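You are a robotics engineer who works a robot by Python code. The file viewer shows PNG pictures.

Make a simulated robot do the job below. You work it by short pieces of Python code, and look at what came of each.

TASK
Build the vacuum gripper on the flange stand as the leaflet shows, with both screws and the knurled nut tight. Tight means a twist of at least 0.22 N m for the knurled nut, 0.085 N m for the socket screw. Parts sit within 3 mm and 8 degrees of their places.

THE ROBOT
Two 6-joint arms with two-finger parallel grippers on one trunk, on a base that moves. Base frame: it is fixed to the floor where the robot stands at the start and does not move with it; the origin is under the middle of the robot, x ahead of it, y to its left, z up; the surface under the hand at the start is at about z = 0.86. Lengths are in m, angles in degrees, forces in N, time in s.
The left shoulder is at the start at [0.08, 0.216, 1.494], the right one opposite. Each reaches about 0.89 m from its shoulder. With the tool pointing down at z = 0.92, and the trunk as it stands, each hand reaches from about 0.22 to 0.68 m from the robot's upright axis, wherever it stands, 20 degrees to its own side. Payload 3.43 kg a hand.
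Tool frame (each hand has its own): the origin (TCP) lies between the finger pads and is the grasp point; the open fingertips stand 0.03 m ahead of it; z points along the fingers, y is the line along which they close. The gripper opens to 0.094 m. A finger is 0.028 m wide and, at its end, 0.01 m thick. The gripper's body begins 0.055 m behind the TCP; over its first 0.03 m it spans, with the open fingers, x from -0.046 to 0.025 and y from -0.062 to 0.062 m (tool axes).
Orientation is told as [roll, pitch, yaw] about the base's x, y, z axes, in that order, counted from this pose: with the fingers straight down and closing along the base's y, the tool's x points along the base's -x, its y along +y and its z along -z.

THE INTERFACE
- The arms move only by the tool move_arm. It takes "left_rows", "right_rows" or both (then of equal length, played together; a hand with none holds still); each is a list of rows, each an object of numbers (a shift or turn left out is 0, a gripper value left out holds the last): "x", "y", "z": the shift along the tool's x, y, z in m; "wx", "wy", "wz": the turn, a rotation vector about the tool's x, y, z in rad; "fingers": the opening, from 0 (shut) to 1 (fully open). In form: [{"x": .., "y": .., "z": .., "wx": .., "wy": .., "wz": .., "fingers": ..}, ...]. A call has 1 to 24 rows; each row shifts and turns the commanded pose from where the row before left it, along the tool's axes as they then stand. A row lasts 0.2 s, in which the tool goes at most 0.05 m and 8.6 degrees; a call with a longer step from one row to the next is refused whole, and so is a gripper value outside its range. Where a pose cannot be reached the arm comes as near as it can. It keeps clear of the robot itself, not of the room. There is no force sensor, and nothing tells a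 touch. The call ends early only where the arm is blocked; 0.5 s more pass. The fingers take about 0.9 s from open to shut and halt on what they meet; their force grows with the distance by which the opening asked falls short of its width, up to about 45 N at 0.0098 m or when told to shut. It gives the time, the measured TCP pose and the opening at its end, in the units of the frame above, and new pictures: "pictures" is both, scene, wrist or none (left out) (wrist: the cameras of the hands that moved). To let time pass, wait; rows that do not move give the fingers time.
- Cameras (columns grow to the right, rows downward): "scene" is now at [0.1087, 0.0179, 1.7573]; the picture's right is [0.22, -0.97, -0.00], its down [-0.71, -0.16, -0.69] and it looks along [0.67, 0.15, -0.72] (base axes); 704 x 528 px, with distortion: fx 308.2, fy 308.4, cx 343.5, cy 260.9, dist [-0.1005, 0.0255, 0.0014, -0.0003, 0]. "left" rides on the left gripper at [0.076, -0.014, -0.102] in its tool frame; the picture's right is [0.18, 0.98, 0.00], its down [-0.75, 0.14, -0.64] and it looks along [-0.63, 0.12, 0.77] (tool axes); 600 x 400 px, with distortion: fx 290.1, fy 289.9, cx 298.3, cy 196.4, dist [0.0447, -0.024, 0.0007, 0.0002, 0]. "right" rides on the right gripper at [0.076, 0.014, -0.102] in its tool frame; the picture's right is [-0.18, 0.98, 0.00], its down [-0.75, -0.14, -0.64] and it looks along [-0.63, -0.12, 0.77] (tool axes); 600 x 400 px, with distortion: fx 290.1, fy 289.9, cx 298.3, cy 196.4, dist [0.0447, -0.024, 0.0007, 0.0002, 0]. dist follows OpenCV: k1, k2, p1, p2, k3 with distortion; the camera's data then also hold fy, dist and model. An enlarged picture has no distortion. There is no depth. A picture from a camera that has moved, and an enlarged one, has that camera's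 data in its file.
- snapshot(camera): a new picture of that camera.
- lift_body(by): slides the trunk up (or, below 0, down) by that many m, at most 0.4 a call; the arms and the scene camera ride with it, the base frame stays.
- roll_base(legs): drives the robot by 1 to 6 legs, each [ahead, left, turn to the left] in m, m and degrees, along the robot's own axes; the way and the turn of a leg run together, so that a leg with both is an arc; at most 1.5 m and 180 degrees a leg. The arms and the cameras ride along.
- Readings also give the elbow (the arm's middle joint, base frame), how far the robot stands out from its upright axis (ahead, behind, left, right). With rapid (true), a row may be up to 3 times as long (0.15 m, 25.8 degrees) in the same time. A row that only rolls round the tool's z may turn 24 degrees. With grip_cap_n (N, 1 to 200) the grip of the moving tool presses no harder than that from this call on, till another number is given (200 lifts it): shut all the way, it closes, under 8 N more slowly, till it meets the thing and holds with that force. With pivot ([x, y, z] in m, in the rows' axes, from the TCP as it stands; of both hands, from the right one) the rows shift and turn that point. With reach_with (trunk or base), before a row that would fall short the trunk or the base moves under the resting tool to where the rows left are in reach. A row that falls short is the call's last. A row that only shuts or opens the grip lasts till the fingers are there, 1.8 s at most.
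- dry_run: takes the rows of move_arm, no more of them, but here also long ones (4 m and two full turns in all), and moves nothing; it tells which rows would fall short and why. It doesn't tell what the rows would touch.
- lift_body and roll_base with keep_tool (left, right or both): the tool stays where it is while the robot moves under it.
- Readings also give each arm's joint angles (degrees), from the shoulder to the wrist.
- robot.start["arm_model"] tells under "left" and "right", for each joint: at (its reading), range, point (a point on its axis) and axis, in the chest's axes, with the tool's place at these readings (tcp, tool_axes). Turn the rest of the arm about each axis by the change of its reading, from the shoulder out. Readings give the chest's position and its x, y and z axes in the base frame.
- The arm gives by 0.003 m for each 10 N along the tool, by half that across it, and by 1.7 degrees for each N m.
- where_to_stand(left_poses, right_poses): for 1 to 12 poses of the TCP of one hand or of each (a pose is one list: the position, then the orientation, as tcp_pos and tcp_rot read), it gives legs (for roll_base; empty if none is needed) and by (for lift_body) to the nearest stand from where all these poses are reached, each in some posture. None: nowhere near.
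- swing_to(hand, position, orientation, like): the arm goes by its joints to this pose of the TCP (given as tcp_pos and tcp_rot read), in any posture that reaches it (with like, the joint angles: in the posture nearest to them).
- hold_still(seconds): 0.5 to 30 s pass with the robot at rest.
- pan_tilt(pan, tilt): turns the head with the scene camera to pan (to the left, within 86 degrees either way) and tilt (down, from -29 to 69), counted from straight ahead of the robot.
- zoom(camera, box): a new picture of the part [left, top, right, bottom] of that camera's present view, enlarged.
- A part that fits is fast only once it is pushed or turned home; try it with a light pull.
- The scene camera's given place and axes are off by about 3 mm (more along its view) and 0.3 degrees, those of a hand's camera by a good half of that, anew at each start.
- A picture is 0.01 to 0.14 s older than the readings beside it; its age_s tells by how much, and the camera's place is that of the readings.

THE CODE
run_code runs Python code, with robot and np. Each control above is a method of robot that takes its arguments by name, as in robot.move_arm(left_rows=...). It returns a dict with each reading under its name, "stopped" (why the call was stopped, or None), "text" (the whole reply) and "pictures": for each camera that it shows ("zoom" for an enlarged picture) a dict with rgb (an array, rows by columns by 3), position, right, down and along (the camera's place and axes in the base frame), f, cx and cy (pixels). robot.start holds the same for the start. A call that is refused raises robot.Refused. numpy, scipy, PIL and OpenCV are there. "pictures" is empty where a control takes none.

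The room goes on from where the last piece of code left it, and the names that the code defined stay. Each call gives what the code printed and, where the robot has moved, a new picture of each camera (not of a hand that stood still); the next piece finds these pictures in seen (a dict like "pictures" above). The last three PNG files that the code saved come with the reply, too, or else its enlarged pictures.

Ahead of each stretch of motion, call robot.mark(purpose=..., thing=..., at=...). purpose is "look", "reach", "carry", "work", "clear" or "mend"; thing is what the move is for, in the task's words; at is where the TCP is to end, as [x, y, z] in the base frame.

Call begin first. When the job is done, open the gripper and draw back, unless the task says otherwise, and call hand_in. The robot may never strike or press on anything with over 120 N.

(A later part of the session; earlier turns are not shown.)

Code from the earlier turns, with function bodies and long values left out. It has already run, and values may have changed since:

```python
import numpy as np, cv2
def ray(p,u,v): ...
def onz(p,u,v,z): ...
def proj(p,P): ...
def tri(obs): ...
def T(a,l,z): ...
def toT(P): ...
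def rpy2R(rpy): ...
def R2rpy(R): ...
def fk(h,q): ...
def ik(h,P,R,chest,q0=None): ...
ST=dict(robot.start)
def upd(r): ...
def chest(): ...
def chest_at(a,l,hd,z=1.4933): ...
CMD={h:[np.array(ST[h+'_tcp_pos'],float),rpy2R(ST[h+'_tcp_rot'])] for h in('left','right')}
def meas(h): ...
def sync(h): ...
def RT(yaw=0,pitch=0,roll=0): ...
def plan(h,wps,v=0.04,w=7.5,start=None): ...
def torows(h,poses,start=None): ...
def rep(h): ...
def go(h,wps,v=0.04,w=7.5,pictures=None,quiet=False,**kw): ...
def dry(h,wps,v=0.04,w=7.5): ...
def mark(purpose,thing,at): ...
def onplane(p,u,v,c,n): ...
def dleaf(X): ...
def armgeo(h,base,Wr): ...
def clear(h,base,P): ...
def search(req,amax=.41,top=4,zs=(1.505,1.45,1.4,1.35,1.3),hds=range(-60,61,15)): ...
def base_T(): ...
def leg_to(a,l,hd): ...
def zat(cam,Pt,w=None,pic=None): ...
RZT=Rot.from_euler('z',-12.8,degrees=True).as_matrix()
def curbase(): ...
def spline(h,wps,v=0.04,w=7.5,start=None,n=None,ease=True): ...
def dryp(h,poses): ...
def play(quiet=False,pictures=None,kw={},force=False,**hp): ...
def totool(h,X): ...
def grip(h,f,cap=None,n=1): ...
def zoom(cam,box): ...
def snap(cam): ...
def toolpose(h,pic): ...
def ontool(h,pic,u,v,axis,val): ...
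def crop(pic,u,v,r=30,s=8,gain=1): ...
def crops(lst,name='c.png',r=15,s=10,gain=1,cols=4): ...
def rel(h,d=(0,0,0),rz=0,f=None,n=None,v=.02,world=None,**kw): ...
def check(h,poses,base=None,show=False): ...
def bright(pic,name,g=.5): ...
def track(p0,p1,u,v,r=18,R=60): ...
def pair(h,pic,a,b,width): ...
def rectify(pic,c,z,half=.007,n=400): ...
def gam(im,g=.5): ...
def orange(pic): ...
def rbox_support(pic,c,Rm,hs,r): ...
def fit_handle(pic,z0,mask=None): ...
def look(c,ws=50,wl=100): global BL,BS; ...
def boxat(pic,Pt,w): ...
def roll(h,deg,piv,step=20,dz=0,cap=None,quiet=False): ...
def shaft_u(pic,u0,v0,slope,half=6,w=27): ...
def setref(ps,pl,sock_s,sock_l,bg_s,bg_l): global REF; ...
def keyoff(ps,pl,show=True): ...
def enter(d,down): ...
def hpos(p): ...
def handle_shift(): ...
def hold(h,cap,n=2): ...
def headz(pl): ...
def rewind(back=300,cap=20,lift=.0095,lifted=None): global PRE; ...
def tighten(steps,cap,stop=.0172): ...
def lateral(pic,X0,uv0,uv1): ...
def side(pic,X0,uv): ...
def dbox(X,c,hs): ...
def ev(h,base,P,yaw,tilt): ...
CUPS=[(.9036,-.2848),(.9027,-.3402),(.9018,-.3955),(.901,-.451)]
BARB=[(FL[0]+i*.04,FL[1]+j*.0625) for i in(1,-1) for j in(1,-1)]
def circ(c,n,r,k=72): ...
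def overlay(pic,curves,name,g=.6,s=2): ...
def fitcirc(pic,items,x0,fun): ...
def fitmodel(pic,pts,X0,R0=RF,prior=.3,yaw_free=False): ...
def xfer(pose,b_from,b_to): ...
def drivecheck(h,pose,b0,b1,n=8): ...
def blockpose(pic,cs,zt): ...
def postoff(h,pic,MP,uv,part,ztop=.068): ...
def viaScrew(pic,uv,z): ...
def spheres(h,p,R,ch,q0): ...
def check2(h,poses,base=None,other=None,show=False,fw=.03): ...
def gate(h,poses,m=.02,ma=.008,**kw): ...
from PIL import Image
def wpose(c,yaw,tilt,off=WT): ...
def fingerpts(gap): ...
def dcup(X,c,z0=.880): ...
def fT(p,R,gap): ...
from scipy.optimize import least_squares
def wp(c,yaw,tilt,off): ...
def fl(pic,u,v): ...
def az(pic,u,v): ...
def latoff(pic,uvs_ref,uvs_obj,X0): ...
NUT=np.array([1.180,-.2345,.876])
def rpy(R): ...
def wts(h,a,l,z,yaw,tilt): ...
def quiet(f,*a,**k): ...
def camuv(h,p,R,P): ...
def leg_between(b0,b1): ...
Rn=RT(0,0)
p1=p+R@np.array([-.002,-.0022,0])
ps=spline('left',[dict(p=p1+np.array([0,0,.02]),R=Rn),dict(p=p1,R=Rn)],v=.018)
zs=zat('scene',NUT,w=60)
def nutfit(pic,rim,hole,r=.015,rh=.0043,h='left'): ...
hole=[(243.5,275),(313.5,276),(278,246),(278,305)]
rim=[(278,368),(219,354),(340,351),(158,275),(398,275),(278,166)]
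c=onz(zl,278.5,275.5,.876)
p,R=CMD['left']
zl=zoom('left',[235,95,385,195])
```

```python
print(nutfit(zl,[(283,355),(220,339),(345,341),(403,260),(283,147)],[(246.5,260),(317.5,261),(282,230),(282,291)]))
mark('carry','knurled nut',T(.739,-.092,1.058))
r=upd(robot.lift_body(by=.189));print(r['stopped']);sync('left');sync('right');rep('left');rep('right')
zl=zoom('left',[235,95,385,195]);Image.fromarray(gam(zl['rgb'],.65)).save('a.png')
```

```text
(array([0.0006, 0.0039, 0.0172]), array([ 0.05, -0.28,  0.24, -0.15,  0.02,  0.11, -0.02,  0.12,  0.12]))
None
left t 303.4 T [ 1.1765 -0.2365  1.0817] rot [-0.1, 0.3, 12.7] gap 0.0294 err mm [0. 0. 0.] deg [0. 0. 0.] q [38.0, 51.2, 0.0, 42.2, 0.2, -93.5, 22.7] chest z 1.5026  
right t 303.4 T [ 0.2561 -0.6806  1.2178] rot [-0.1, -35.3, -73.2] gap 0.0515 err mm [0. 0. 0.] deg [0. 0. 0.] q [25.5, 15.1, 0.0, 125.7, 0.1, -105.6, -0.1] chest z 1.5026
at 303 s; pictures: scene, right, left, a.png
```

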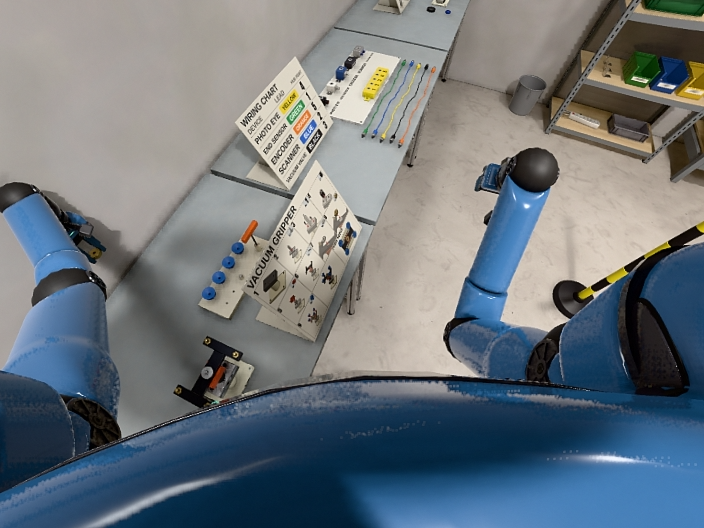

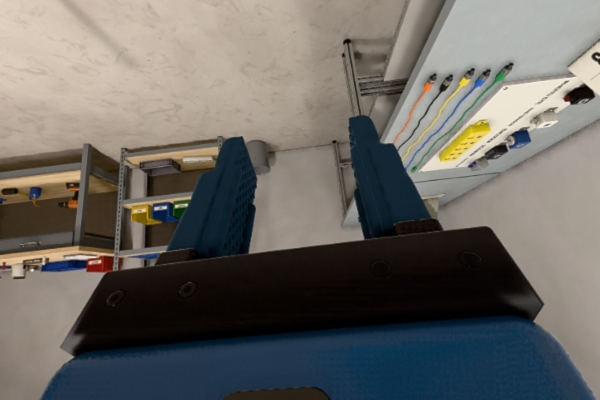

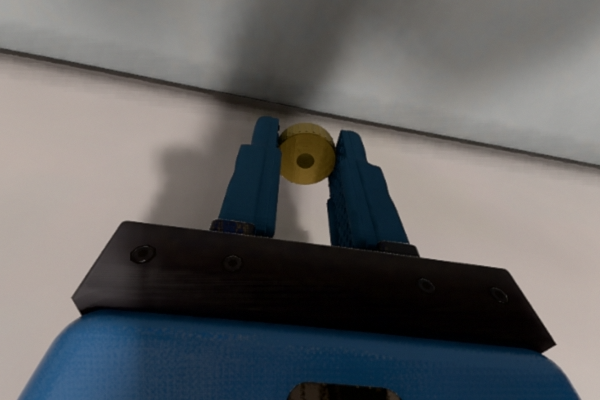

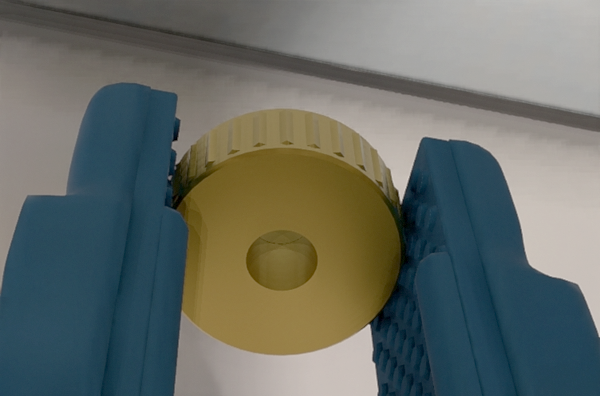

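```python
import time
t0=time.time()
CT=np.array([.002,0,.018])
CU=[(c[0],c[1]-.003) for c in CUPS]
def tcpT(c,yaw,tilt): return np.array(c)-(RZT@RT(yaw,-tilt))@CT
def bestpick(b3,c,tilt,zs=(1.507,1.46,1.41,1.36,1.31)):
    out=[]
    for z in zs:
        best=None
        for yaw in range(-140,-69,10):
            es=[ev('right',(*b3,z),tcpT((*c,zz),yaw,tilt),yaw,tilt) for zz in(.909,.96)]
            if any(e is None for e in es) or max(e[1] for e in es)>110 or max(e[2] for e in es)>.675: continue
            cl=min(e[0] for e in es)
            if best is None or cl>best[0]: best=(round(float(cl),3),yaw,z)
        if best: out.append(best)
    return out
def bestplace(b3,c,tilt,z=1.507):
    ok=[]
    for yaw in range(-100,101,20):
        es=[ev('right',(*b3,z),tcpT((*c,zz),yaw,tilt),yaw,tilt) for zz in(1.042,1.075)]
        if any(e is None for e in es) or max(e[1] for e in es)>110 or min(e[0] for e in es)<.03: continue
        ok.append(yaw)
    return ok
for b3 in [(.39,.185,-15),(.39,.2,-8),(.38,.2,0),(.35,.2,0),(.39,.24,-8),(.39,.28,-15)]:
    print(b3,'left at stud',ev('left',(*b3,1.507),(.739,-.092,1.07),0,0))
    for tilt in (40,50):
        print('  tilt',tilt,[bestplace(b3,c,tilt) for c in BARB])
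        for c in CU[1:]: print('     ',bestpick(b3,c,tilt))
print(time.time()-t0)
```

```text
(0.39, 0.185, -15) left at stud (np.float64(0.11902100654926426), np.float64(109.54509356993867), np.float64(0.5625971329215022), np.float64(0.3244980739542224))
  tilt 40 [[-60, -40, -20, 40, 60], [-80, -60, -40, -20, 0, 20], [60], [-80]]
      [(0.087, -90, 1.507), (0.087, -100, 1.46), (0.087, -110, 1.41), (0.089, -100, 1.36), (0.094, -100, 1.31)]
      [(0.041, -80, 1.507), (0.059, -100, 1.46), (0.056, -110, 1.41), (0.054, -110, 1.36), (0.061, -100, 1.31)]
      [(0.001, -70, 1.507), (0.023, -90, 1.46), (0.021, -100, 1.41), (0.023, -110, 1.36), (0.027, -100, 1.31)]
  tilt 50 [[-60, -40, 40, 60], [-80, -60], [-60, 60], [-80]]
      [(0.094, -80, 1.507), (0.105, -100, 1.46), (0.105, -100, 1.41), (0.109, -100, 1.36), (0.114, -100, 1.31)]
      [(0.055, -80, 1.507), (0.064, -90, 1.46), (0.07, -100, 1.41), (0.074, -100, 1.36), (0.081, -100, 1.31)]
      [(0.003, -70, 1.507), (0.018, -80, 1.46), (0.03, -90, 1.41), (0.04, -100, 1.36), (0.047, -100, 1.31)]
(0.39, 0.2, -8) left at stud (np.float64(0.11902100654926426), np.float64(105.12090672527643), np.float64(0.5966236947461212), np.float64(0.3244980739542224))
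  tilt 40 [[-60, -40, 40, 60], [-80, -60, 20], [], []]
      [(0.102, -100, 1.507), (0.1, -110, 1.46), (0.097, -110, 1.41), (0.1, -110, 1.36), (0.106, -110, 1.31)]
      [(0.062, -90, 1.507), (0.063, -100, 1.46), (0.065, -110, 1.41), (0.067, -110, 1.36), (0.074, -110, 1.31)]
      [(0.003, -70, 1.507), (0.026, -90, 1.46), (0.031, -100, 1.41), (0.034, -110, 1.36), (0.042, -110, 1.31)]
  tilt 50 [[-60, 60], [-80, -60], [], []]
      [(0.109, -90, 1.507), (0.113, -100, 1.46), (0.115, -100, 1.41), (0.12, -100, 1.36), (0.125, -100, 1.31)]
      [(0.063, -80, 1.507), (0.08, -100, 1.46), (0.082, -110, 1.41), (0.086, -110, 1.36), (0.093, -110, 1.31)]
      [(0.011, -70, 1.507), (0.04, -90, 1.46), (0.047, -100, 1.41), (0.052, -100, 1.36), (0.061, -110, 1.31)]
(0.38, 0.2, 0) left at stud (np.float64(0.11902100654926426), np.float64(100.61402587031799), np.float64(0.6241362992167655), np.float64(0.3244980739542224))
  tilt 40 [[-60, 60], [-80, -60, 20], [], []]
      [(0.104, -100, 1.507), (0.108, -120, 1.46), (0.103, -110, 1.41), (0.107, -110, 1.36), (0.114, -110, 1.31)]
      [(0.064, -90, 1.507), (0.077, -110, 1.46), (0.073, -120, 1.41), (0.075, -110, 1.36), (0.082, -110, 1.31)]
      [(0.025, -80, 1.507), (0.044, -100, 1.46), (0.043, -110, 1.41), (0.043, -120, 1.36), (0.052, -110, 1.31)]
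  tilt 50 [[-60, 60], [-80], [], []]
      [(0.122, -100, 1.507), (0.121, -110, 1.46), (0.121, -110, 1.41), (0.126, -100, 1.36), (0.132, -100, 1.31)]
      [(0.079, -90, 1.507), (0.085, -100, 1.46), (0.088, -110, 1.41), (0.094, -110, 1.36), (0.102, -110, 1.31)]
      [(0.033, -80, 1.507), (0.045, -90, 1.46), (0.058, -110, 1.41), (0.061, -110, 1.36), (0.071, -110, 1.31)]
(0.35, 0.2, 0) left at stud (np.float64(0.11902100654926426), np.float64(97.8220585293836), np.float64(0.638130174807617), np.float64(0.3244980739542224))
  tilt 40 [[-60, -40, 40, 60], [-80, -60, -40, 0, 20], [], [-80]]
      [(0.095, -90, 1.507), (0.104, -110, 1.46), (0.099, -120, 1.41), (0.1, -100, 1.36), (0.107, -110, 1.31)]
      [(0.049, -80, 1.507), (0.067, -100, 1.46), (0.067, -110, 1.41), (0.067, -110, 1.36), (0.073, -110, 1.31)]
      [(0.008, -70, 1.507), (0.031, -90, 1.46), (0.033, -100, 1.41), (0.036, -110, 1.36), (0.04, -110, 1.31)]
  tilt 50 [[-60, 40, 60], [-80, -60], [], [-80]]
      [(0.112, -90, 1.507), (0.115, -100, 1.46), (0.116, -100, 1.41), (0.121, -100, 1.36), (0.126, -100, 1.31)]
      [(0.064, -80, 1.507), (0.075, -90, 1.46), (0.082, -100, 1.41), (0.086, -100, 1.36), (0.093, -110, 1.31)]
      [(0.012, -70, 1.507), (0.028, -80, 1.46), (0.048, -100, 1.41), (0.052, -110, 1.36), (0.06, -100, 1.31)]
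(0.39, 0.24, -8) left at stud (np.float64(0.11902100654926426), np.float64(99.46316546253095), np.float64(0.6301695981838965), np.float64(0.3244980739542224))
  tilt 40 [[-60, 40], [-80, -60, -40, 0, 20], [], [20]]
      [(0.103, -90, 1.507), (0.108, -100, 1.46), (0.111, -120, 1.41), (0.111, -110, 1.36), (0.117, -110, 1.31)]
      [(0.058, -80, 1.507), (0.067, -90, 1.46), (0.079, -110, 1.41), (0.079, -120, 1.36), (0.083, -110, 1.31)]
      [(0.024, -80, 1.46), (0.045, -100, 1.41), (0.047, -110, 1.36), (0.049, -110, 1.31)]
  tilt 50 [[-60, 40, 60], [-100, -80, -60, 0], [], [-100, 20]]
      [(0.11, -80, 1.507), (0.126, -100, 1.46), (0.128, -110, 1.41), (0.131, -100, 1.36), (0.138, -110, 1.31)]
      [(0.072, -80, 1.507), (0.084, -90, 1.46), (0.092, -100, 1.41), (0.097, -110, 1.36), (0.104, -110, 1.31)]
      [(0.036, -80, 1.46), (0.05, -90, 1.41), (0.061, -100, 1.36), (0.069, -100, 1.31)]
(0.39, 0.28, -15) left at stud (np.float64(0.11902100654926426), np.float64(96.66809105914454), np.float64(0.6432918002597804), np.float64(0.3244980739542224))
  tilt 40 [[-80, -60, -40, 20, 40], [-100, -80, -60, -40, -20, 0, 20], [40], [-100, -80, 0, 20]]
      [(0.083, -70, 1.507), (0.107, -90, 1.46), (0.114, -100, 1.41), (0.117, -110, 1.36), (0.119, -110, 1.31)]
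      [(0.045, -70, 1.46), (0.071, -90, 1.41), (0.079, -100, 1.36), (0.084, -110, 1.31)]
      [(0.011, -70, 1.41), (0.038, -90, 1.36), (0.046, -100, 1.31)]
  tilt 50 [[-80, -60, 20, 40, 60], [-100, -80, -60, -40, -20, 0], [-80, 40], [-100, -80, 20]]
      [(0.098, -70, 1.507), (0.114, -80, 1.46), (0.133, -100, 1.41), (0.136, -110, 1.36), (0.14, -110, 1.31)]
      [(0.058, -70, 1.46), (0.088, -90, 1.41), (0.098, -100, 1.36), (0.103, -110, 1.31)]
      [(0.04, -80, 1.41), (0.055, -90, 1.36), (0.066, -100, 1.31)]
1.2231788635253906
at 303 s; pictures: none, as the robot has not moved
```

```python
def bestplace(b3,c,tilt,z=1.507):
    ok=[]
    for yaw in range(-100,101,10):
        es=[ev('right',(*b3,z),tcpT((*c,zz),yaw,tilt),yaw,tilt) for zz in(1.042,1.07)]
        if any(e is None for e in es) or max(e[1] for e in es)>111 or min(e[0] for e in es)<.03: continue
        ok.append(yaw)
    return ok
for b3 in [(.39,.2,-8),(.38,.2,-4),(.38,.2,0),(.36,.2,0),(.36,.2,4),(.37,.22,0)]:
    e=ev('left',(*b3,1.507),(.739,-.092,1.07),0,0)
    print(b3,'left at stud',e and np.round(e[1:3],3))
    for tilt in (20,25,30,35):
        print('  tilt',tilt,[bestplace(b3,c,tilt) for c in BARB[2:]],[bestpick(b3,c,tilt,(1.507,1.47)) for c in CU[:2]])
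    for tilt in (40,45,50):
        print('  tilt',tilt,[bestplace(b3,c,tilt) for c in BARB[:2]],[bestpick(b3,c,tilt,(1.507,1.47)) for c in CU[2:]])
```

```text
(0.39, 0.2, -8) left at stud [105.121   0.597]
  tilt 20 [[], [-70, 20]] [[(0.102, -120, 1.507), (0.095, -140, 1.47)], [(0.077, -110, 1.507), (0.076, -130, 1.47)]]
  tilt 25 [[], [-80, 30]] [[(0.114, -120, 1.507), (0.105, -130, 1.47)], [(0.087, -110, 1.507), (0.079, -120, 1.47)]]
  tilt 30 [[], [-80, 30]] [[(0.119, -110, 1.507), (0.118, -130, 1.47)], [(0.084, -100, 1.507), (0.091, -120, 1.47)]]
  tilt 35 [[], [-90, 30]] [[(0.13, -110, 1.507), (0.125, -120, 1.47)], [(0.093, -100, 1.507), (0.092, -110, 1.47)]]
  tilt 40 [[-70, -60, -50, -40, 40, 50, 60], [-90, -80, -70, -60, -50, 10, 20]] [[(0.062, -90, 1.507), (0.065, -100, 1.47)], [(0.003, -70, 1.507), (0.03, -90, 1.47)]]
  tilt 45 [[-70, -60, -50, 40, 50, 60, 70], [-90, -80, -70, -60, 10]] [[(0.069, -90, 1.507), (0.074, -100, 1.47)], [(0.006, -70, 1.507), (0.035, -90, 1.47)]]
  tilt 50 [[-70, -60, -50, 50, 60, 70], [-90, -80, -70, -60]] [[(0.063, -80, 1.507), (0.073, -90, 1.47)], [(0.011, -70, 1.507), (0.041, -90, 1.47)]]
(0.38, 0.2, -4) left at stud [102.626   0.613]
  tilt 20 [[], [20]] [[(0.108, -130, 1.507), (0.095, -140, 1.47)], [(0.077, -110, 1.507), (0.076, -130, 1.47)]]
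  tilt 25 [[], [-80]] [[(0.114, -120, 1.507), (0.11, -140, 1.47)], [(0.087, -110, 1.507), (0.079, -120, 1.47)]]
  tilt 30 [[], [30]] [[(0.12, -110, 1.507), (0.118, -130, 1.47)], [(0.084, -100, 1.507), (0.091, -120, 1.47)]]
  tilt 35 [[], [-90, 30]] [[(0.13, -110, 1.507), (0.125, -120, 1.47)], [(0.093, -100, 1.507), (0.093, -110, 1.47)]]
  tilt 40 [[-70, -60, -50, -40, 40, 50, 60], [-90, -80, -70, -60, -50, 10, 20]] [[(0.063, -90, 1.507), (0.067, -100, 1.47)], [(0.026, -80, 1.507), (0.03, -90, 1.47)]]
  tilt 45 [[-70, -60, -50, 40, 50, 60], [-90, -80, -70, -60, 10]] [[(0.07, -90, 1.507), (0.075, -100, 1.47)], [(0.028, -80, 1.507), (0.036, -90, 1.47)]]
  tilt 50 [[-70, -60, -50, 50, 60, 70], [-90, -80, -70, -60]] [[(0.064, -80, 1.507), (0.083, -100, 1.47)], [(0.013, -70, 1.507), (0.042, -90, 1.47)]]
(0.38, 0.2, 0) left at stud [100.614   0.624]
  tilt 20 [[], []] [[(0.11, -140, 1.507), (0.095, -140, 1.47)], [(0.085, -120, 1.507), (0.08, -140, 1.47)]]
  tilt 25 [[], []] [[(0.119, -130, 1.507), (0.107, -140, 1.47)], [(0.085, -110, 1.507), (0.086, -130, 1.47)]]
  tilt 30 [[], [-90, 30]] [[(0.125, -120, 1.507), (0.12, -140, 1.47)], [(0.095, -110, 1.507), (0.09, -120, 1.47)]]
  tilt 35 [[], [30]] [[(0.137, -120, 1.507), (0.129, -130, 1.47)], [(0.105, -110, 1.507), (0.101, -120, 1.47)]]
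  tilt 40 [[-70, -60, -50, 50, 60], [-90, -80, -70, -60, 10, 20]] [[(0.064, -90, 1.507), (0.08, -110, 1.47)], [(0.025, -80, 1.507), (0.032, -90, 1.47)]]
  tilt 45 [[-70, -60, -50, 50, 60], [-90, -80, -70, -60]] [[(0.071, -90, 1.507), (0.077, -100, 1.47)], [(0.028, -80, 1.507), (0.038, -90, 1.47)]]
  tilt 50 [[-70, -60, 50, 60], [-90, -80, -70]] [[(0.079, -90, 1.507), (0.085, -100, 1.47)], [(0.033, -80, 1.507), (0.045, -90, 1.47)]]
(0.36, 0.2, 0) left at stud [98.827  0.633]
  tilt 20 [[], [-70, 10, 20]] [[(0.105, -120, 1.507), (0.099, -140, 1.47)], [(0.082, -110, 1.507), (0.071, -120, 1.47)]]
  tilt 25 [[], [-80, 20]] [[(0.118, -120, 1.507), (0.109, -130, 1.47)], [(0.078, -100, 1.507), (0.083, -120, 1.47)]]
  tilt 30 [[], [-80, 30]] [[(0.122, -110, 1.507), (0.117, -120, 1.47)], [(0.087, -100, 1.507), (0.085, -110, 1.47)]]
  tilt 35 [[], [-90, 30]] [[(0.134, -110, 1.507), (0.128, -120, 1.47)], [(0.096, -100, 1.507), (0.095, -110, 1.47)]]
  tilt 40 [[-70, -60, -50, -40, 40, 50, 60], [-90, -80, -70, -60, -50, 0, 10, 20]] [[(0.065, -90, 1.507), (0.069, -100, 1.47)], [(0.006, -70, 1.507), (0.033, -90, 1.47)]]
  tilt 45 [[-70, -60, -50, 40, 50, 60], [-90, -80, -70, -60, 10]] [[(0.057, -80, 1.507), (0.077, -100, 1.47)], [(0.008, -70, 1.507), (0.038, -90, 1.47)]]
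  tilt 50 [[-70, -60, -50, 40, 50, 60], [-90, -80, -70, -60, 10]] [[(0.065, -80, 1.507), (0.076, -90, 1.47)], [(0.013, -70, 1.507), (0.029, -80, 1.47)]]
(0.36, 0.2, 4) left at stud None
  tilt 20 [[], [-80]] [[(0.109, -130, 1.507), (0.098, -140, 1.47)], [(0.079, -110, 1.507), (0.078, -130, 1.47)]]
  tilt 25 [[], []] [[(0.117, -120, 1.507), (0.111, -140, 1.47)], [(0.088, -110, 1.507), (0.091, -130, 1.47)]]
  tilt 30 [[], [-90]] [[(0.129, -120, 1.507), (0.121, -130, 1.47)], [(0.099, -110, 1.507), (0.093, -120, 1.47)]]
  tilt 35 [[], [-90, 30]] [[(0.133, -110, 1.507), (0.129, -120, 1.47)], [(0.097, -100, 1.507), (0.105, -120, 1.47)]]
  tilt 40 [[-70, -60, -50, 40, 50, 60], [-90, -80, -70, -60, 10, 20]] [[(0.066, -90, 1.507), (0.071, -100, 1.47)], [(0.029, -80, 1.507), (0.034, -90, 1.47)]]
  tilt 45 [[-70, -60, -50, 50, 60], [-90, -80, -70, -60, 10]] [[(0.073, -90, 1.507), (0.079, -100, 1.47)], [(0.03, -80, 1.507), (0.04, -90, 1.47)]]
  tilt 50 [[-70, -60, -50, 50, 60], [-90, -80, -70]] [[(0.081, -90, 1.507), (0.087, -100, 1.47)], [(0.017, -70, 1.507), (0.046, -90, 1.47)]]
(0.37, 0.22, 0) left at stud [96.284  0.645]
  tilt 20 [[], [-80, -70, 10]] [[(0.111, -120, 1.507), (0.105, -140, 1.47)], [(0.077, -100, 1.507), (0.078, -120, 1.47)]]
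  tilt 25 [[], [-80, 20]] [[(0.123, -120, 1.507), (0.115, -130, 1.47)], [(0.084, -100, 1.507), (0.089, -120, 1.47)]]
  tilt 30 [[], [-90, 20]] [[(0.128, -110, 1.507), (0.129, -130, 1.47)], [(0.093, -100, 1.507), (0.092, -110, 1.47)]]
  tilt 35 [[], [-90, 20, 30]] [[(0.139, -110, 1.507), (0.135, -120, 1.47)], [(0.102, -100, 1.507), (0.102, -110, 1.47)]]
  tilt 40 [[-70, -60, -50, 40, 50, 60], [-90, -80, -70, -60, -50, 0, 10, 20]] [[(0.071, -90, 1.507), (0.076, -100, 1.47)], [(0.013, -70, 1.507), (0.04, -90, 1.47)]]
  tilt 45 [[-70, -60, -50, 40, 50, 60], [-90, -80, -70, -60, 10]] [[(0.063, -80, 1.507), (0.084, -100, 1.47)], [(0.014, -70, 1.507), (0.029, -80, 1.47)]]
  tilt 50 [[-70, -60, -50, 40, 50, 60], [-100, -90, -80, -70, -60, 10]] [[(0.071, -80, 1.507), (0.082, -90, 1.47)], [(0.019, -70, 1.507), (0.036, -80, 1.47)]]
at 303 s; pictures: none, as the robot has not moved
```

```python
for b3 in [(.38,.185,-18),(.38,.185,-22),(.37,.185,-20),(.37,.2,-22),(.37,.185,-26)]:
    e=ev('left',(*b3,1.507),(.739,-.092,1.065),0,0)
    print(b3,'left at stud',e and np.round(e[1:3],3))
    for tilt in (30,35,40):
        print('  tilt',tilt,[bestplace(b3,c,tilt) for c in BARB[2:]],[bestpick(b3,c,tilt,(1.507,)) for c in CU[:2]])
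for b3 in [(.38,.185,4),(.38,.185,8),(.38,.185,12),(.37,.2,10),(.37,.2,15)]:
    print(b3)
    for tilt in (40,45,50):
        print('  tilt',tilt,[bestplace(b3,c,tilt) for c in BARB[:2]],[bestpick(b3,c,tilt,(1.507,)) for c in CU[2:]])
```

```text
(0.38, 0.185, -18) left at stud [109.403   0.559]
  tilt 30 [[-50, -40, 50, 60], [-80, -70, -60, -50, 20, 30, 40]] [[(0.103, -90, 1.507)], [(0.06, -80, 1.507)]]
  tilt 35 [[-60, -50, 50, 60], [-80, -70, -60, 20, 30, 40]] [[(0.113, -90, 1.507)], [(0.067, -80, 1.507)]]
  tilt 40 [[-60, -50, 60], [-80, -70, 30]] [[(0.113, -80, 1.507)], [(0.075, -80, 1.507)]]
(0.38, 0.185, -22) left at stud [110.818   0.546]
  tilt 30 [[-60, -50, -40, -30, 40, 50, 60], [-80, -70, -60, -50, -40, 0, 10, 20, 30, 40]] [[(0.095, -80, 1.507)], [(0.048, -70, 1.507)]]
  tilt 35 [[-60, -50, -40, 50, 60], [-80, -70, -60, -50, 10, 20, 30, 40]] [[(0.104, -80, 1.507)], [(0.054, -70, 1.507)]]
  tilt 40 [[-60, -50, -40, 50, 60, 70], [-80, -70, -60, 20, 30]] [[(0.113, -80, 1.507)], [(0.062, -70, 1.507)]]
(0.37, 0.185, -20) left at stud [109.699   0.556]
  tilt 30 [[-60, -50, -40, -30, 40, 50, 60], [-80, -70, -60, -50, -40, 0, 10, 20, 30, 40]] [[(0.095, -80, 1.507)], [(0.049, -70, 1.507)]]
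  tilt 35 [[-60, -50, -40, 40, 50, 60], [-80, -70, -60, -50, 10, 20, 30, 40]] [[(0.104, -80, 1.507)], [(0.054, -70, 1.507)]]
  tilt 40 [[-60, -50, -40, 50, 60, 70], [-80, -70, -60, 20, 30]] [[(0.114, -80, 1.507)], [(0.062, -70, 1.507)]]
(0.37, 0.2, -22) left at stud [109.071   0.562]
  tilt 30 [[-60, -50, -40, -30, 30, 40, 50, 60], [-80, -70, -60, -50, -40, -30, -20, -10, 0, 10, 20, 30, 40]] [[(0.088, -70, 1.507)], []]
  tilt 35 [[-60, -50, -40, 40, 50, 60], [-80, -70, -60, -50, -40, 0, 10, 20, 30, 40]] [[(0.097, -70, 1.507)], []]
  tilt 40 [[-60, -50, -40, 40, 50, 60], [-90, -80, -70, -60, -50, 10, 20, 30]] [[(0.106, -70, 1.507)], [(0.065, -70, 1.507)]]
(0.37, 0.185, -26) left at stud [111.789   0.536]
  tilt 30 [[-60, -50, -40, -30, -20, -10, 0, 10, 20, 30, 40, 50, 60], [-80, -70, -60, -50, -40, -30, -20, -10, 0, 10, 20, 30, 40]] [[(0.086, -70, 1.507)], []]
  tilt 35 [[-60, -50, -40, -30, 30, 40, 50, 60, 70], [-80, -70, -60, -50, -40, -30, -20, -10, 0, 10, 20, 30, 40]] [[(0.094, -70, 1.507)], []]
  tilt 40 [[-60, -50, -40, -30, 40, 50, 60, 70], [-80, -70, -60, -50, -40, 10, 20, 30]] [[(0.103, -70, 1.507)], []]
(0.38, 0.185, 4)
  tilt 40 [[-60, 50, 60], [-90, -80, -70, 20]] [[(0.074, -100, 1.507)], [(0.039, -90, 1.507)]]
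  tilt 45 [[-60, 60], [-90, -80, -70]] [[(0.082, -100, 1.507)], [(0.043, -90, 1.507)]]
  tilt 50 [[-60, 60], [-90, -80, -70]] [[(0.078, -90, 1.507)], [(0.049, -90, 1.507)]]
(0.38, 0.185, 8)
  tilt 40 [[-60, 60], [-90, -80, -70, 20]] [[(0.076, -100, 1.507)], [(0.041, -90, 1.507)]]
  tilt 45 [[-60, 60], [-90, -80]] [[(0.084, -100, 1.507)], [(0.045, -90, 1.507)]]
  tilt 50 [[-60, 60], [-90, -80]] [[(0.091, -100, 1.507)], [(0.051, -90, 1.507)]]
(0.38, 0.185, 12)
  tilt 40 [[], [-90, -80, 20]] [[(0.091, -110, 1.507)], [(0.063, -100, 1.507)]]
  tilt 45 [[60], [-90, -80]] [[(0.088, -100, 1.507)], [(0.049, -90, 1.507)]]
  tilt 50 [[60], [-90, -80]] [[(0.095, -100, 1.507)], [(0.055, -90, 1.507)]]
(0.37, 0.2, 10)
  tilt 40 [[-70, -60, 50], [-90, -80, -70, 20]] [[(0.083, -100, 1.507)], [(0.049, -90, 1.507)]]
  tilt 45 [[-70, 50, 60], [-90, -80]] [[(0.091, -100, 1.507)], [(0.053, -90, 1.507)]]
  tilt 50 [[-70, 50, 60], [-90, -80]] [[(0.087, -90, 1.507)], [(0.041, -80, 1.507)]]
(0.37, 0.2, 15)
  tilt 40 [[-70], [-90, -80, 20]] [[(0.087, -100, 1.507)], [(0.052, -90, 1.507)]]
  tilt 45 [[-70], [-100, -90, -80]] [[(0.095, -100, 1.507)], [(0.056, -90, 1.507)]]
  tilt 50 [[-70], [-100, -90, -80]] [[(0.103, -100, 1.507)], [(0.062, -90, 1.507)]]
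at 303 s; pictures: none, as the robot has not moved
```

```python
SA=(.38,.19,-19,1.507)
KEEP=(T(1.01,-.005,1.07),RT(0,-12))
ps=spline('left',[dict(p=T(1.10,-.13,1.08),R=RT(0,-6)),dict(p=KEEP[0],R=KEEP[1])],v=.042)
gate('left',ps)
b0=curbase();BM2=(.372,.08,-40,b0[3]);SA_=(*SA[:3],b0[3])
for b in [b0,BM2,SA_]:
    pr=xfer(CMD['right'],b0,b)
    print(np.round(b,3),toT(pr[0]));check2('right',[pr],base=b,other=KEEP);check2('left',[(*KEEP,None)],base=b,other=pr[:2])
```

```text
left 8 leaf 0.187@2 asm 0.064@7 key 0.339 arm 0.311@0 low 1.086 j6 109@5 err 0.0000 j1 39..59 j4max 114 j7 2..22
[  0.374  -0.029 -60.743   1.503] [ 0.2561 -0.6806  1.2178]
right 1 leaf 0.375@0 asm 0.443@0 key 0.577 arm 0.311@0 low 1.102 j6 105@0 err 0.0000 j1 26..26 j4max 126 j7 -0..-0
left 1 leaf 0.221@0 asm 0.064@0 key 0.419 arm 0.311@0 low 1.086 j6 108@0 err 0.0000 j1 59..59 j4max 114 j7 2..2
[  0.372   0.08  -40.      1.503] [ 0.4925 -0.571   1.2178]
right 1 leaf 0.227@0 asm 0.316@0 key 0.404 arm 0.311@0 low 1.102 j6 105@0 err 0.0000 j1 26..26 j4max 126 j7 -0..-0
left 1 leaf 0.298@0 asm 0.142@0 key 0.419 arm 0.311@0 low 1.107 j6 105@0 err 0.0000 j1 13..13 j4max 99 j7 25..25
[  0.38    0.19  -19.      1.503] [ 0.7258 -0.3746  1.2178]
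right 1 leaf 0.125@0 asm 0.190@0 key 0.310 arm 0.288@0 low 1.102 j6 105@0 err 0.0000 j1 26..26 j4max 126 j7 -0..-0
left 1 leaf 0.298@0 asm 0.154@0 key 0.419 arm 0.288@0 low 1.119 j6 92@0 err 0.0000 j1 -21..-21 j4max 61 j7 39..39
at 303 s; pictures: none, as the robot has not moved
```

```python
r=play(left=ps)
b0=curbase()
legs=[leg_between(b0,BM2),leg_between(BM2,SA)];print(legs)
r=upd(robot.roll_base(legs=legs,keep_tool='left'))
print(r['stopped']);print(curbase())
sync('left');sync('right');rep('left');rep('right')
zl=zoom('left',[235,95,385,195]);Image.fromarray(gam(zl['rgb'],.65)).save('a.png')
zs=zat('scene',(.739,-.092,1.0),w=110);Image.fromarray(gam(zs['rgb'],.7)).save('b.png')
print(proj(zs,T(.7404,-.093,1.0238)))
```

```text
left t 305.5 T [ 1.0103 -0.0041  1.0671] rot [0.3, -12.4, 12.9] gap 0.0294 err mm [ 0.3  0.9 -2.9] deg [ 0.4 -0.3  0.2] q [58.9, 5.4, 0.0, 113.9, -0.6, -106.9, 1.6] chest z 1.503  
[[-0.08490204916372168, 0.0686817613891982, 20.750612268752334], [-0.04746900061288819, 0.10023864391725038, 21.0]]
None
(np.float64(0.38149771149289957), np.float64(0.19010396136240923), np.float64(-19.691923076408465), np.float64(1.5035))
left t 312.6 T [ 1.0093 -0.0124  1.0682] rot [-0.1, -12.4, 12.3] gap 0.0294 err mm [0. 0. 0.] deg [0. 0. 0.] q [-21.2, 38.9, 0.0, 62.1, -8.0, -91.4, 39.6] chest z 1.5035  
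right t 312.6 T [ 0.7214 -0.3784  1.2181] rot [-0.1, -35.2, -32.2] gap 0.0515 err mm [0. 0. 0.] deg [0. 0. 0.] q [25.5, 15.1, 0.0, 125.7, 0.1, -105.6, -0.1] chest z 1.5035  
[354.277  232.5071]
at 313 s; pictures: scene, right, left, a.png, b.png
```

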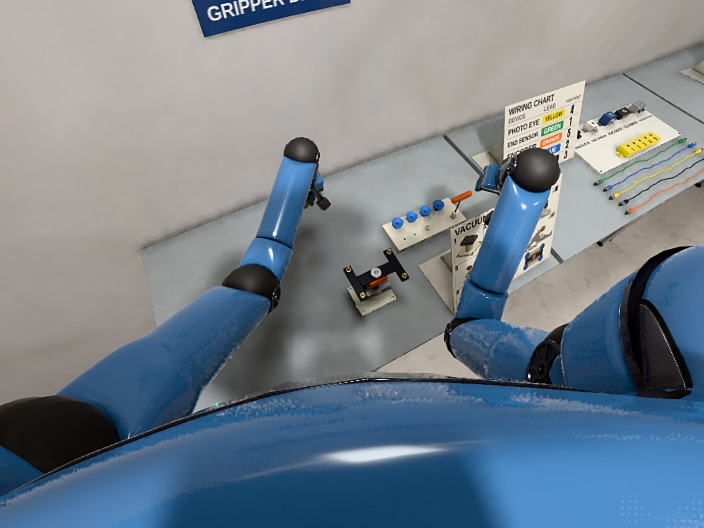

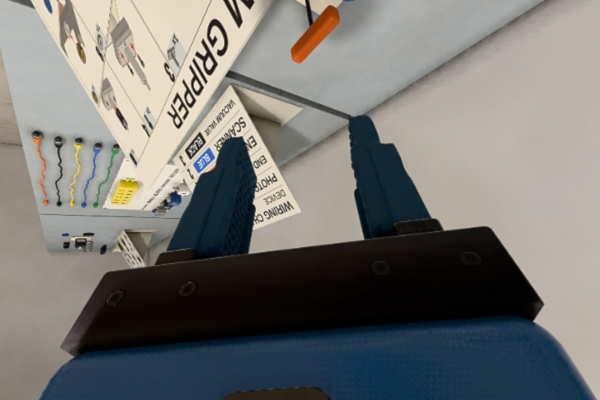

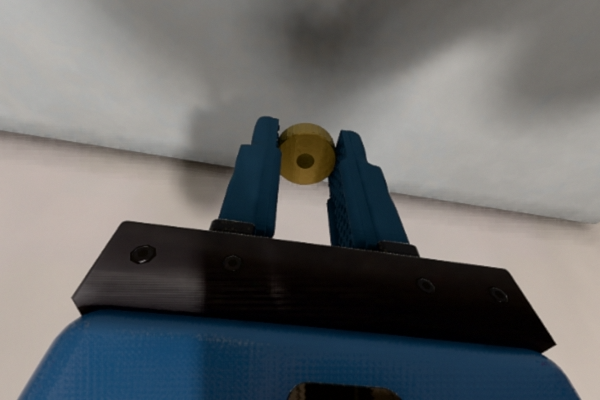

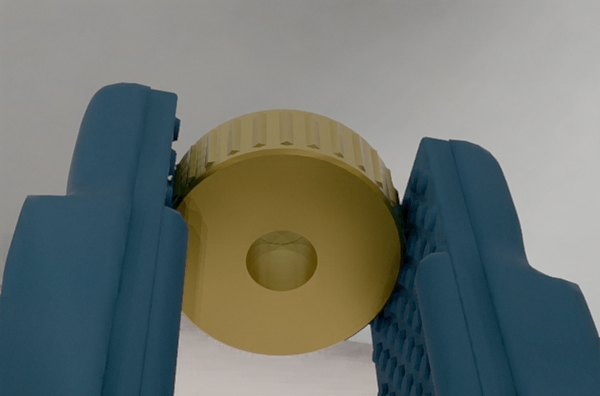

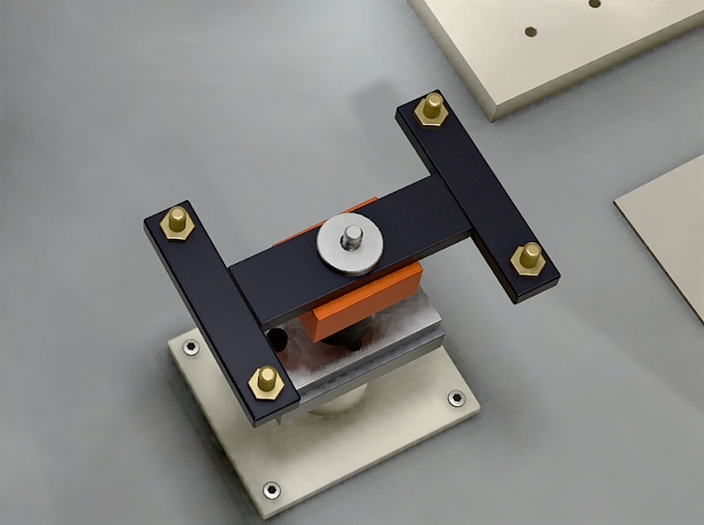

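```python
PS=T(.7398,-.0932,1.068)
check2('left',[(T(.7398,-.0932,1.05),RT(y,0),None) for y in range(90,-240,-30)],show=True)
ps=spline('left',[dict(p=T(.86,-.06,1.076),R=RT(3,-4)),dict(p=PS+[0,0,.004],R=RT(8,0)),dict(p=PS,R=RT(8,0))],v=.04)
gate('left',ps)
for x in ps: print(np.round(toT(x[0]),3),end=' ')
print(robot.dry_run(left_rows=torows('left',ps)+[dict(wz=-np.radians(22.))]*4)['text'][:500])
```

```text
left 11 leaf 0.083@1 asm 0.078@0 key 0.304 arm 0.090@3 low 1.103 j6 108@5 err 0.0000 j1 -46..-46 j4max 82 j7 -145..155
[[   0.088    0.078    0.304    0.128    1.103  107.653    0.     -45.681
    81.723    0.019  155.379]
 [   0.083    0.078    0.321    0.114    1.103  107.655    0.     -45.683
    81.73     0.019  125.381]
 [   0.112    0.078    0.324    0.091    1.103  107.659    0.     -45.684
    81.738    0.019   95.381]
 [   0.117    0.078    0.319    0.09     1.103  107.661    0.     -45.682
    81.746    0.019   65.38 ]
 [   0.11     0.078    0.317    0.114    1.103  107.663    0.     -45.679
    81.751    0.019   35.377]
 [   0.112    0.078    0.332    0.127    1.103  107.664    0.     -45.676
    81.752    0.019    5.373]
 [   0.132    0.078    0.331    0.12     1.103  107.663    0.     -45.672
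    81.749    0.019  -24.63 ]
 [   0.123    0.078    0.317    0.122    1.103  107.66     0.     -45.67
    81.742    0.019  -54.632]
 [   0.108    0.078    0.32     0.132    1.103  107.657    0.     -45.67
    81.734    0.019  -84.633]
 [   0.116    0.078    0.324    0.129    1.103  107.654    0.     -45.671
    81.726    0.019 -114.631]
 [   0.117    0.078    0.332    0.119    1.103  107.652    0.     -45.674
    81.721    0.019 -144.628]]
left 9 leaf 0.117@8 asm 0.096@8 key 0.330 arm 0.083@8 low 1.119 j6 111@7 err 0.0000 j1 -46..-23 j4max 85 j7 41..73
[ 0.989 -0.019  1.07 ] [ 0.956 -0.03   1.073] [ 0.922 -0.041  1.075] [ 0.889 -0.051  1.076] [ 0.855 -0.062  1.076] [ 0.812 -0.073  1.076] [ 0.77  -0.085  1.075] [ 0.743 -0.092  1.073] [ 0.74  -0.093  1.068] every row is in reach
at 313 s; pictures: scene
```

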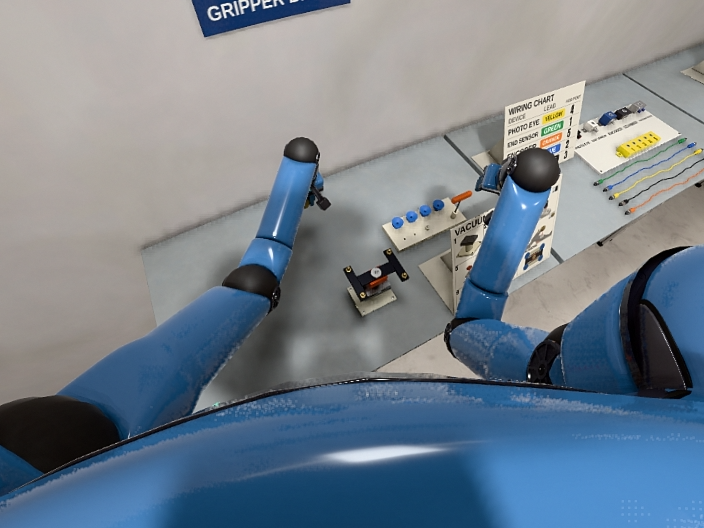

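```python
r=play(left=ps)
NB=[235,85,385,185]
zl=zoom('left',NB);Image.fromarray(gam(zl['rgb'],.65)).save('a.png');ZN1=zl
zs=zat('scene',(.739,-.092,1.03),w=80);Image.fromarray(gam(zs['rgb'],.7)).save('b.png')
```

```text
left t 314.8 T [ 0.7387 -0.0937  1.0682] rot [0.2, 0.1, 20.8] gap 0.0294 err mm [-1.1 -0.5  0.2] deg [ 0.2  0.2 -0. ] q [-45.8, 26.7, 0.0, 84.0, -0.1, -110.8, 73.5] chest z 1.5033
at 315 s; pictures: scene, left, a.png, b.png
```

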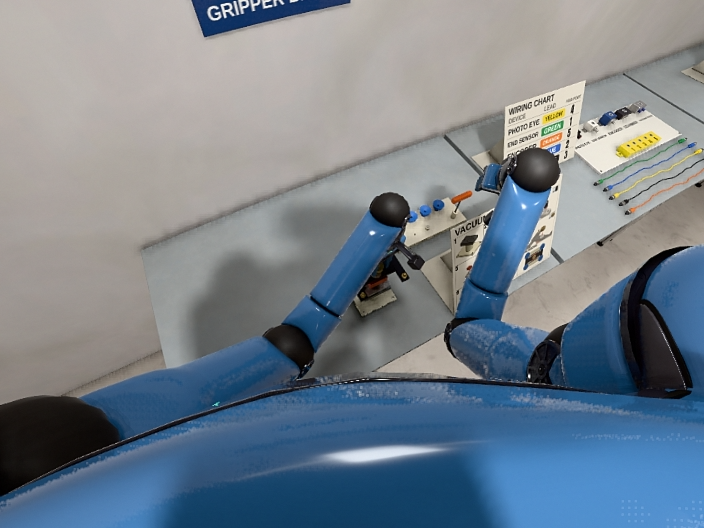

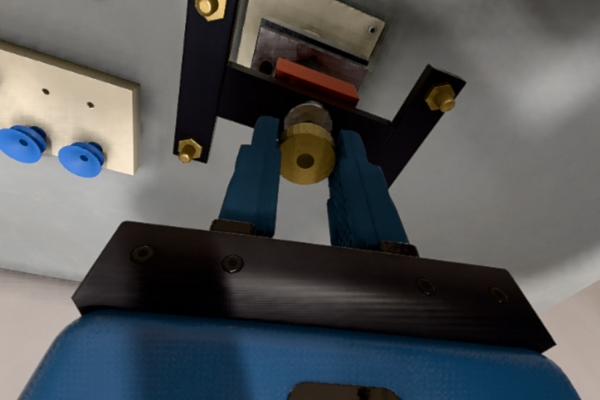

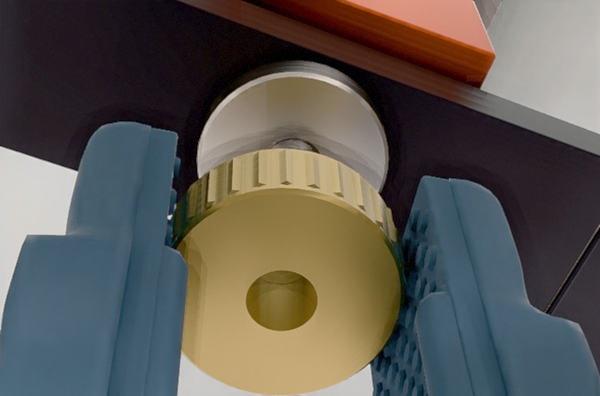

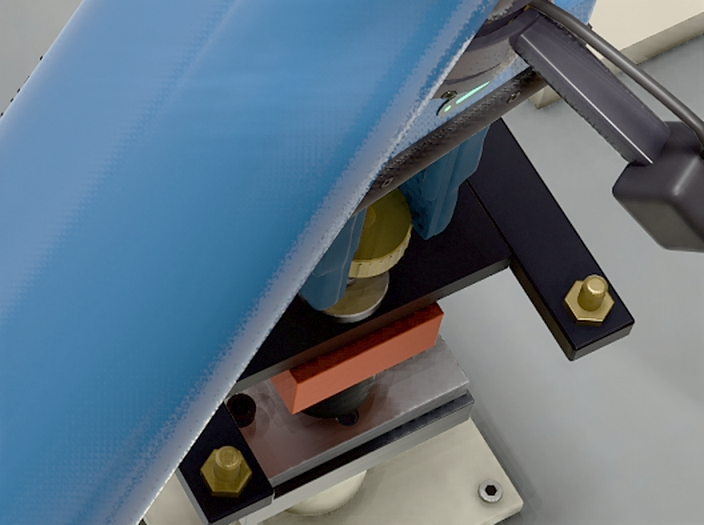

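```python
zz=zoom('left',[262,90,356,153]);Image.fromarray(gam(zz['rgb'],.6)).save('a.png');ZZ1=zz
zb1=zoom('left',[140,120,240,187]);zb2=zoom('left',[395,65,495,132])
Image.fromarray(gam(zb1['rgb'],.6)).save('b.png');Image.fromarray(gam(zb2['rgb'],.6)).save('c.png')
```

```text
at 315 s; pictures: a.png, b.png, c.png
```

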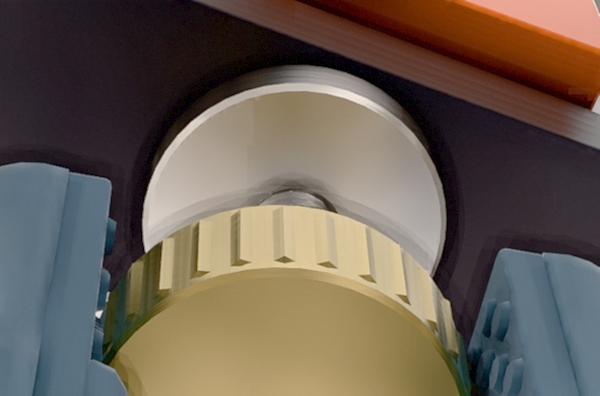

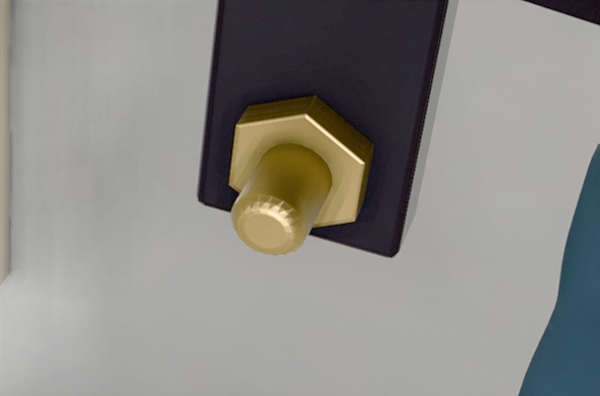

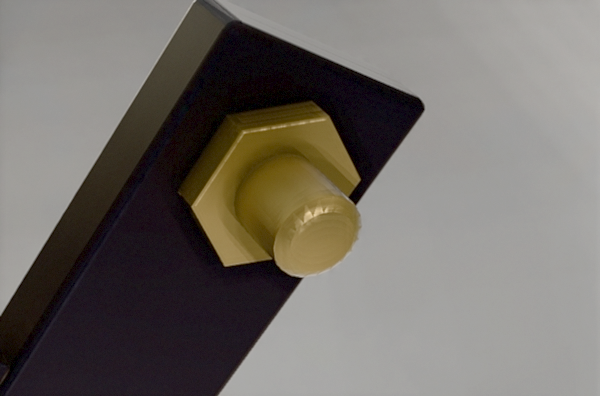

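```python
def cfit(pic,pts,z,r=None,h='left'):
    X=np.array([ontool(h,pic,u,v,2,z)[:2] for u,v in pts])
    if r is None: f=least_squares(lambda x:np.linalg.norm(X-x[:2],axis=1)-x[2],[0,0,.01])
    else: f=least_squares(lambda x:np.linalg.norm(X-x[:2],axis=1)-r,X.mean(0)+[-.003,0])
    return f.x,np.round(f.fun*1e3,2)
wp_=[(142,235),(148,186),(185,127),(240,93),(295,84),(350,93),(405,127),(440,185),(446,230),(438,262)]
for z in (.053,.0545,.056): print(z,cfit(zz,wp_,z))
for z in (.041,.043,.045):
    a=ontool('left',zb1,265,231,2,z);b=ontool('left',zb2,320,243,2,z);print(z,(a+b)/2,np.linalg.norm(a-b),np.hypot(.08,.125))
print('stud foot',cfit(zz,[(263,203),(275,194),(295,190),(312,194),(326,207)],.054,.004),'hole',cfit(zz,[(258,203),(272,191),(295,186),(320,194),(336,211)],.054,.0045))
print('nut',nutfit(ZN1,[(283,395),(220,379),(345,381),(402,300),(283,188)],[(246.5,300),(317.5,301),(282,270.5),(282,331)]))
```

```text
0.053 (array([0.0012, 0.0059, 0.0139]), array([-0.03, -0.01,  0.04,  0.05, -0.03, -0.03, -0.03, -0.02,  0.1 ,
       -0.04]))
0.0545 (array([0.0004, 0.0061, 0.0141]), array([-0.03, -0.01,  0.04,  0.05, -0.03, -0.03, -0.03, -0.02,  0.1 ,
       -0.04]))
0.056 (array([-0.0003,  0.0063,  0.0142]), array([-0.03, -0.01,  0.04,  0.06, -0.03, -0.03, -0.03, -0.02,  0.1 ,
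       -0.04]))
0.041 [0.0024 0.0051 0.041 ] 0.14482444430982921 0.1484082207965583
0.043 [0.0013 0.0054 0.043 ] 0.14684996101346315 0.1484082207965583
0.045 [0.0003 0.0056 0.045 ] 0.1488754777170971 0.1484082207965583
stud foot (array([0.0007, 0.006 ]), array([-0.1 ,  0.02,  0.07,  0.06, -0.12])) hole (array([0.0006, 0.0061]), array([-0.12,  0.06,  0.08, -0.02, -0.06]))
nut (array([0.    , 0.004 , 0.0179]), array([ 0.06, -0.27,  0.27, -0.19,  0.02,  0.12,  0.02,  0.12,  0.09]))
at 315 s; pictures: none, as the robot has not moved
```

```python
M1=np.array([.0007,.006])
r=roll('left',-88,(0,0),step=22)
zz=zoom('left',[262,90,356,153]);Image.fromarray(gam(zz['rgb'],.6)).save('a.png');ZZ2=zz
zs=zat('scene',(.739,-.092,1.03),w=80);Image.fromarray(gam(zs['rgb'],.7)).save('b.png')
print(ST["left joints allow a turn about the tool's z of"])
```

```text
left t 316.0 T [ 0.7401 -0.0931  1.0668] rot [-0.2, 0.1, 108.6] gap 0.0294 err mm [ 0.3  0.1 -1.2] deg [-0.  -0.2 -0.2] q [-45.8, 26.2, 0.0, 84.6, -0.1, -110.6, 161.3] chest z 1.5023  
[330.0, -10.0]
at 316 s; pictures: scene, left, a.png, b.png
```

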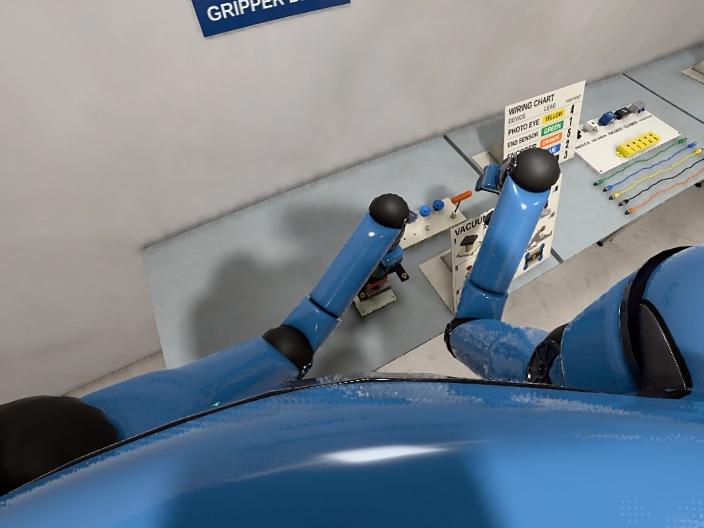

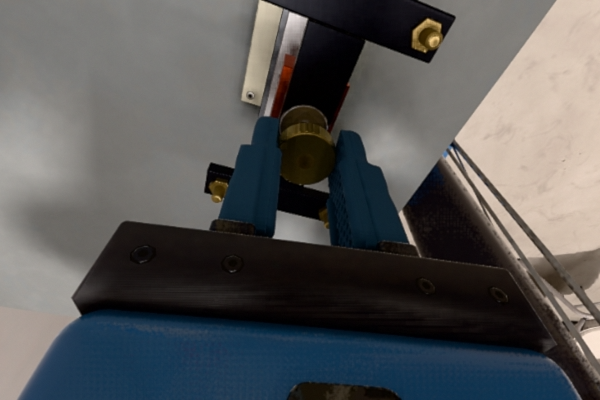

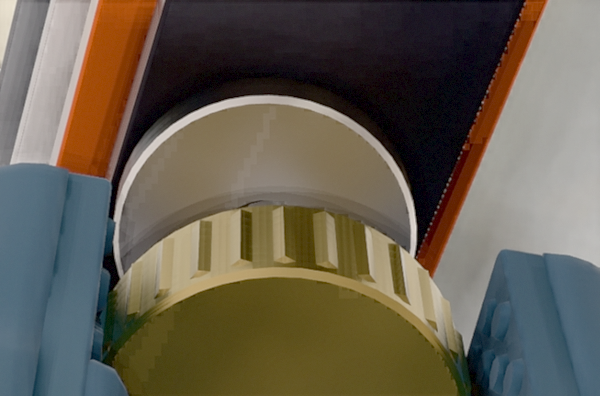

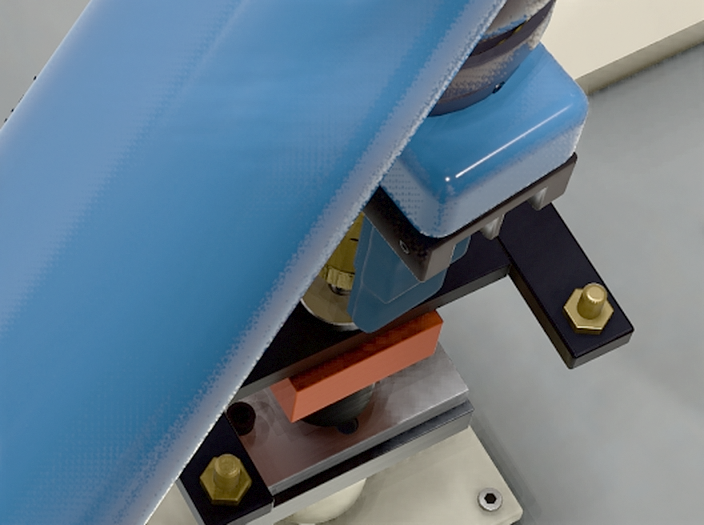

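```python
wp2=[(113,250),(120,196),(157,138),(212,104),(265,95),(320,104),(376,138),(409,195),(417,240)]
for z in (.051,.0525,.054): print(z,cfit(zz,wp2,z))
p,R=toolpose('left',zz);print(toT(p),RZT@R)
p_,R_=toolpose('left',ZZ1);print(toT(p_),RZT@R_)
# tool by joints
zb1=zoom('left',[380,0,480,67]);zb2=zoom('left',[170,155,270,222])
Image.fromarray(gam(zb1['rgb'],.6)).save('b.png');Image.fromarray(gam(zb2['rgb'],.6)).save('c.png')
```

```text
0.051 (array([0.0006, 0.0033, 0.0138]), array([ 0.05, -0.06, -0.04,  0.03,  0.02,  0.02,  0.04, -0.14,  0.08]))
0.0525 (array([-0.0001,  0.0035,  0.0139]), array([ 0.05, -0.06, -0.04,  0.03,  0.02,  0.02,  0.04, -0.14,  0.08]))
0.054 (array([-0.0009,  0.0037,  0.0141]), array([ 0.05, -0.06, -0.04,  0.03,  0.02,  0.02,  0.04, -0.14,  0.08]))
[ 0.7388 -0.0926  1.0688] [[ 0.1007 -0.9949  0.0047]
 [-0.9949 -0.1007  0.0006]
 [-0.0001 -0.0047 -1.    ]]
[ 0.7401 -0.0954  1.0686] [[-0.9901 -0.1406 -0.0022]
 [-0.1406  0.9901  0.0004]
 [ 0.0021  0.0007 -1.    ]]
at 316 s; pictures: b.png, c.png
```

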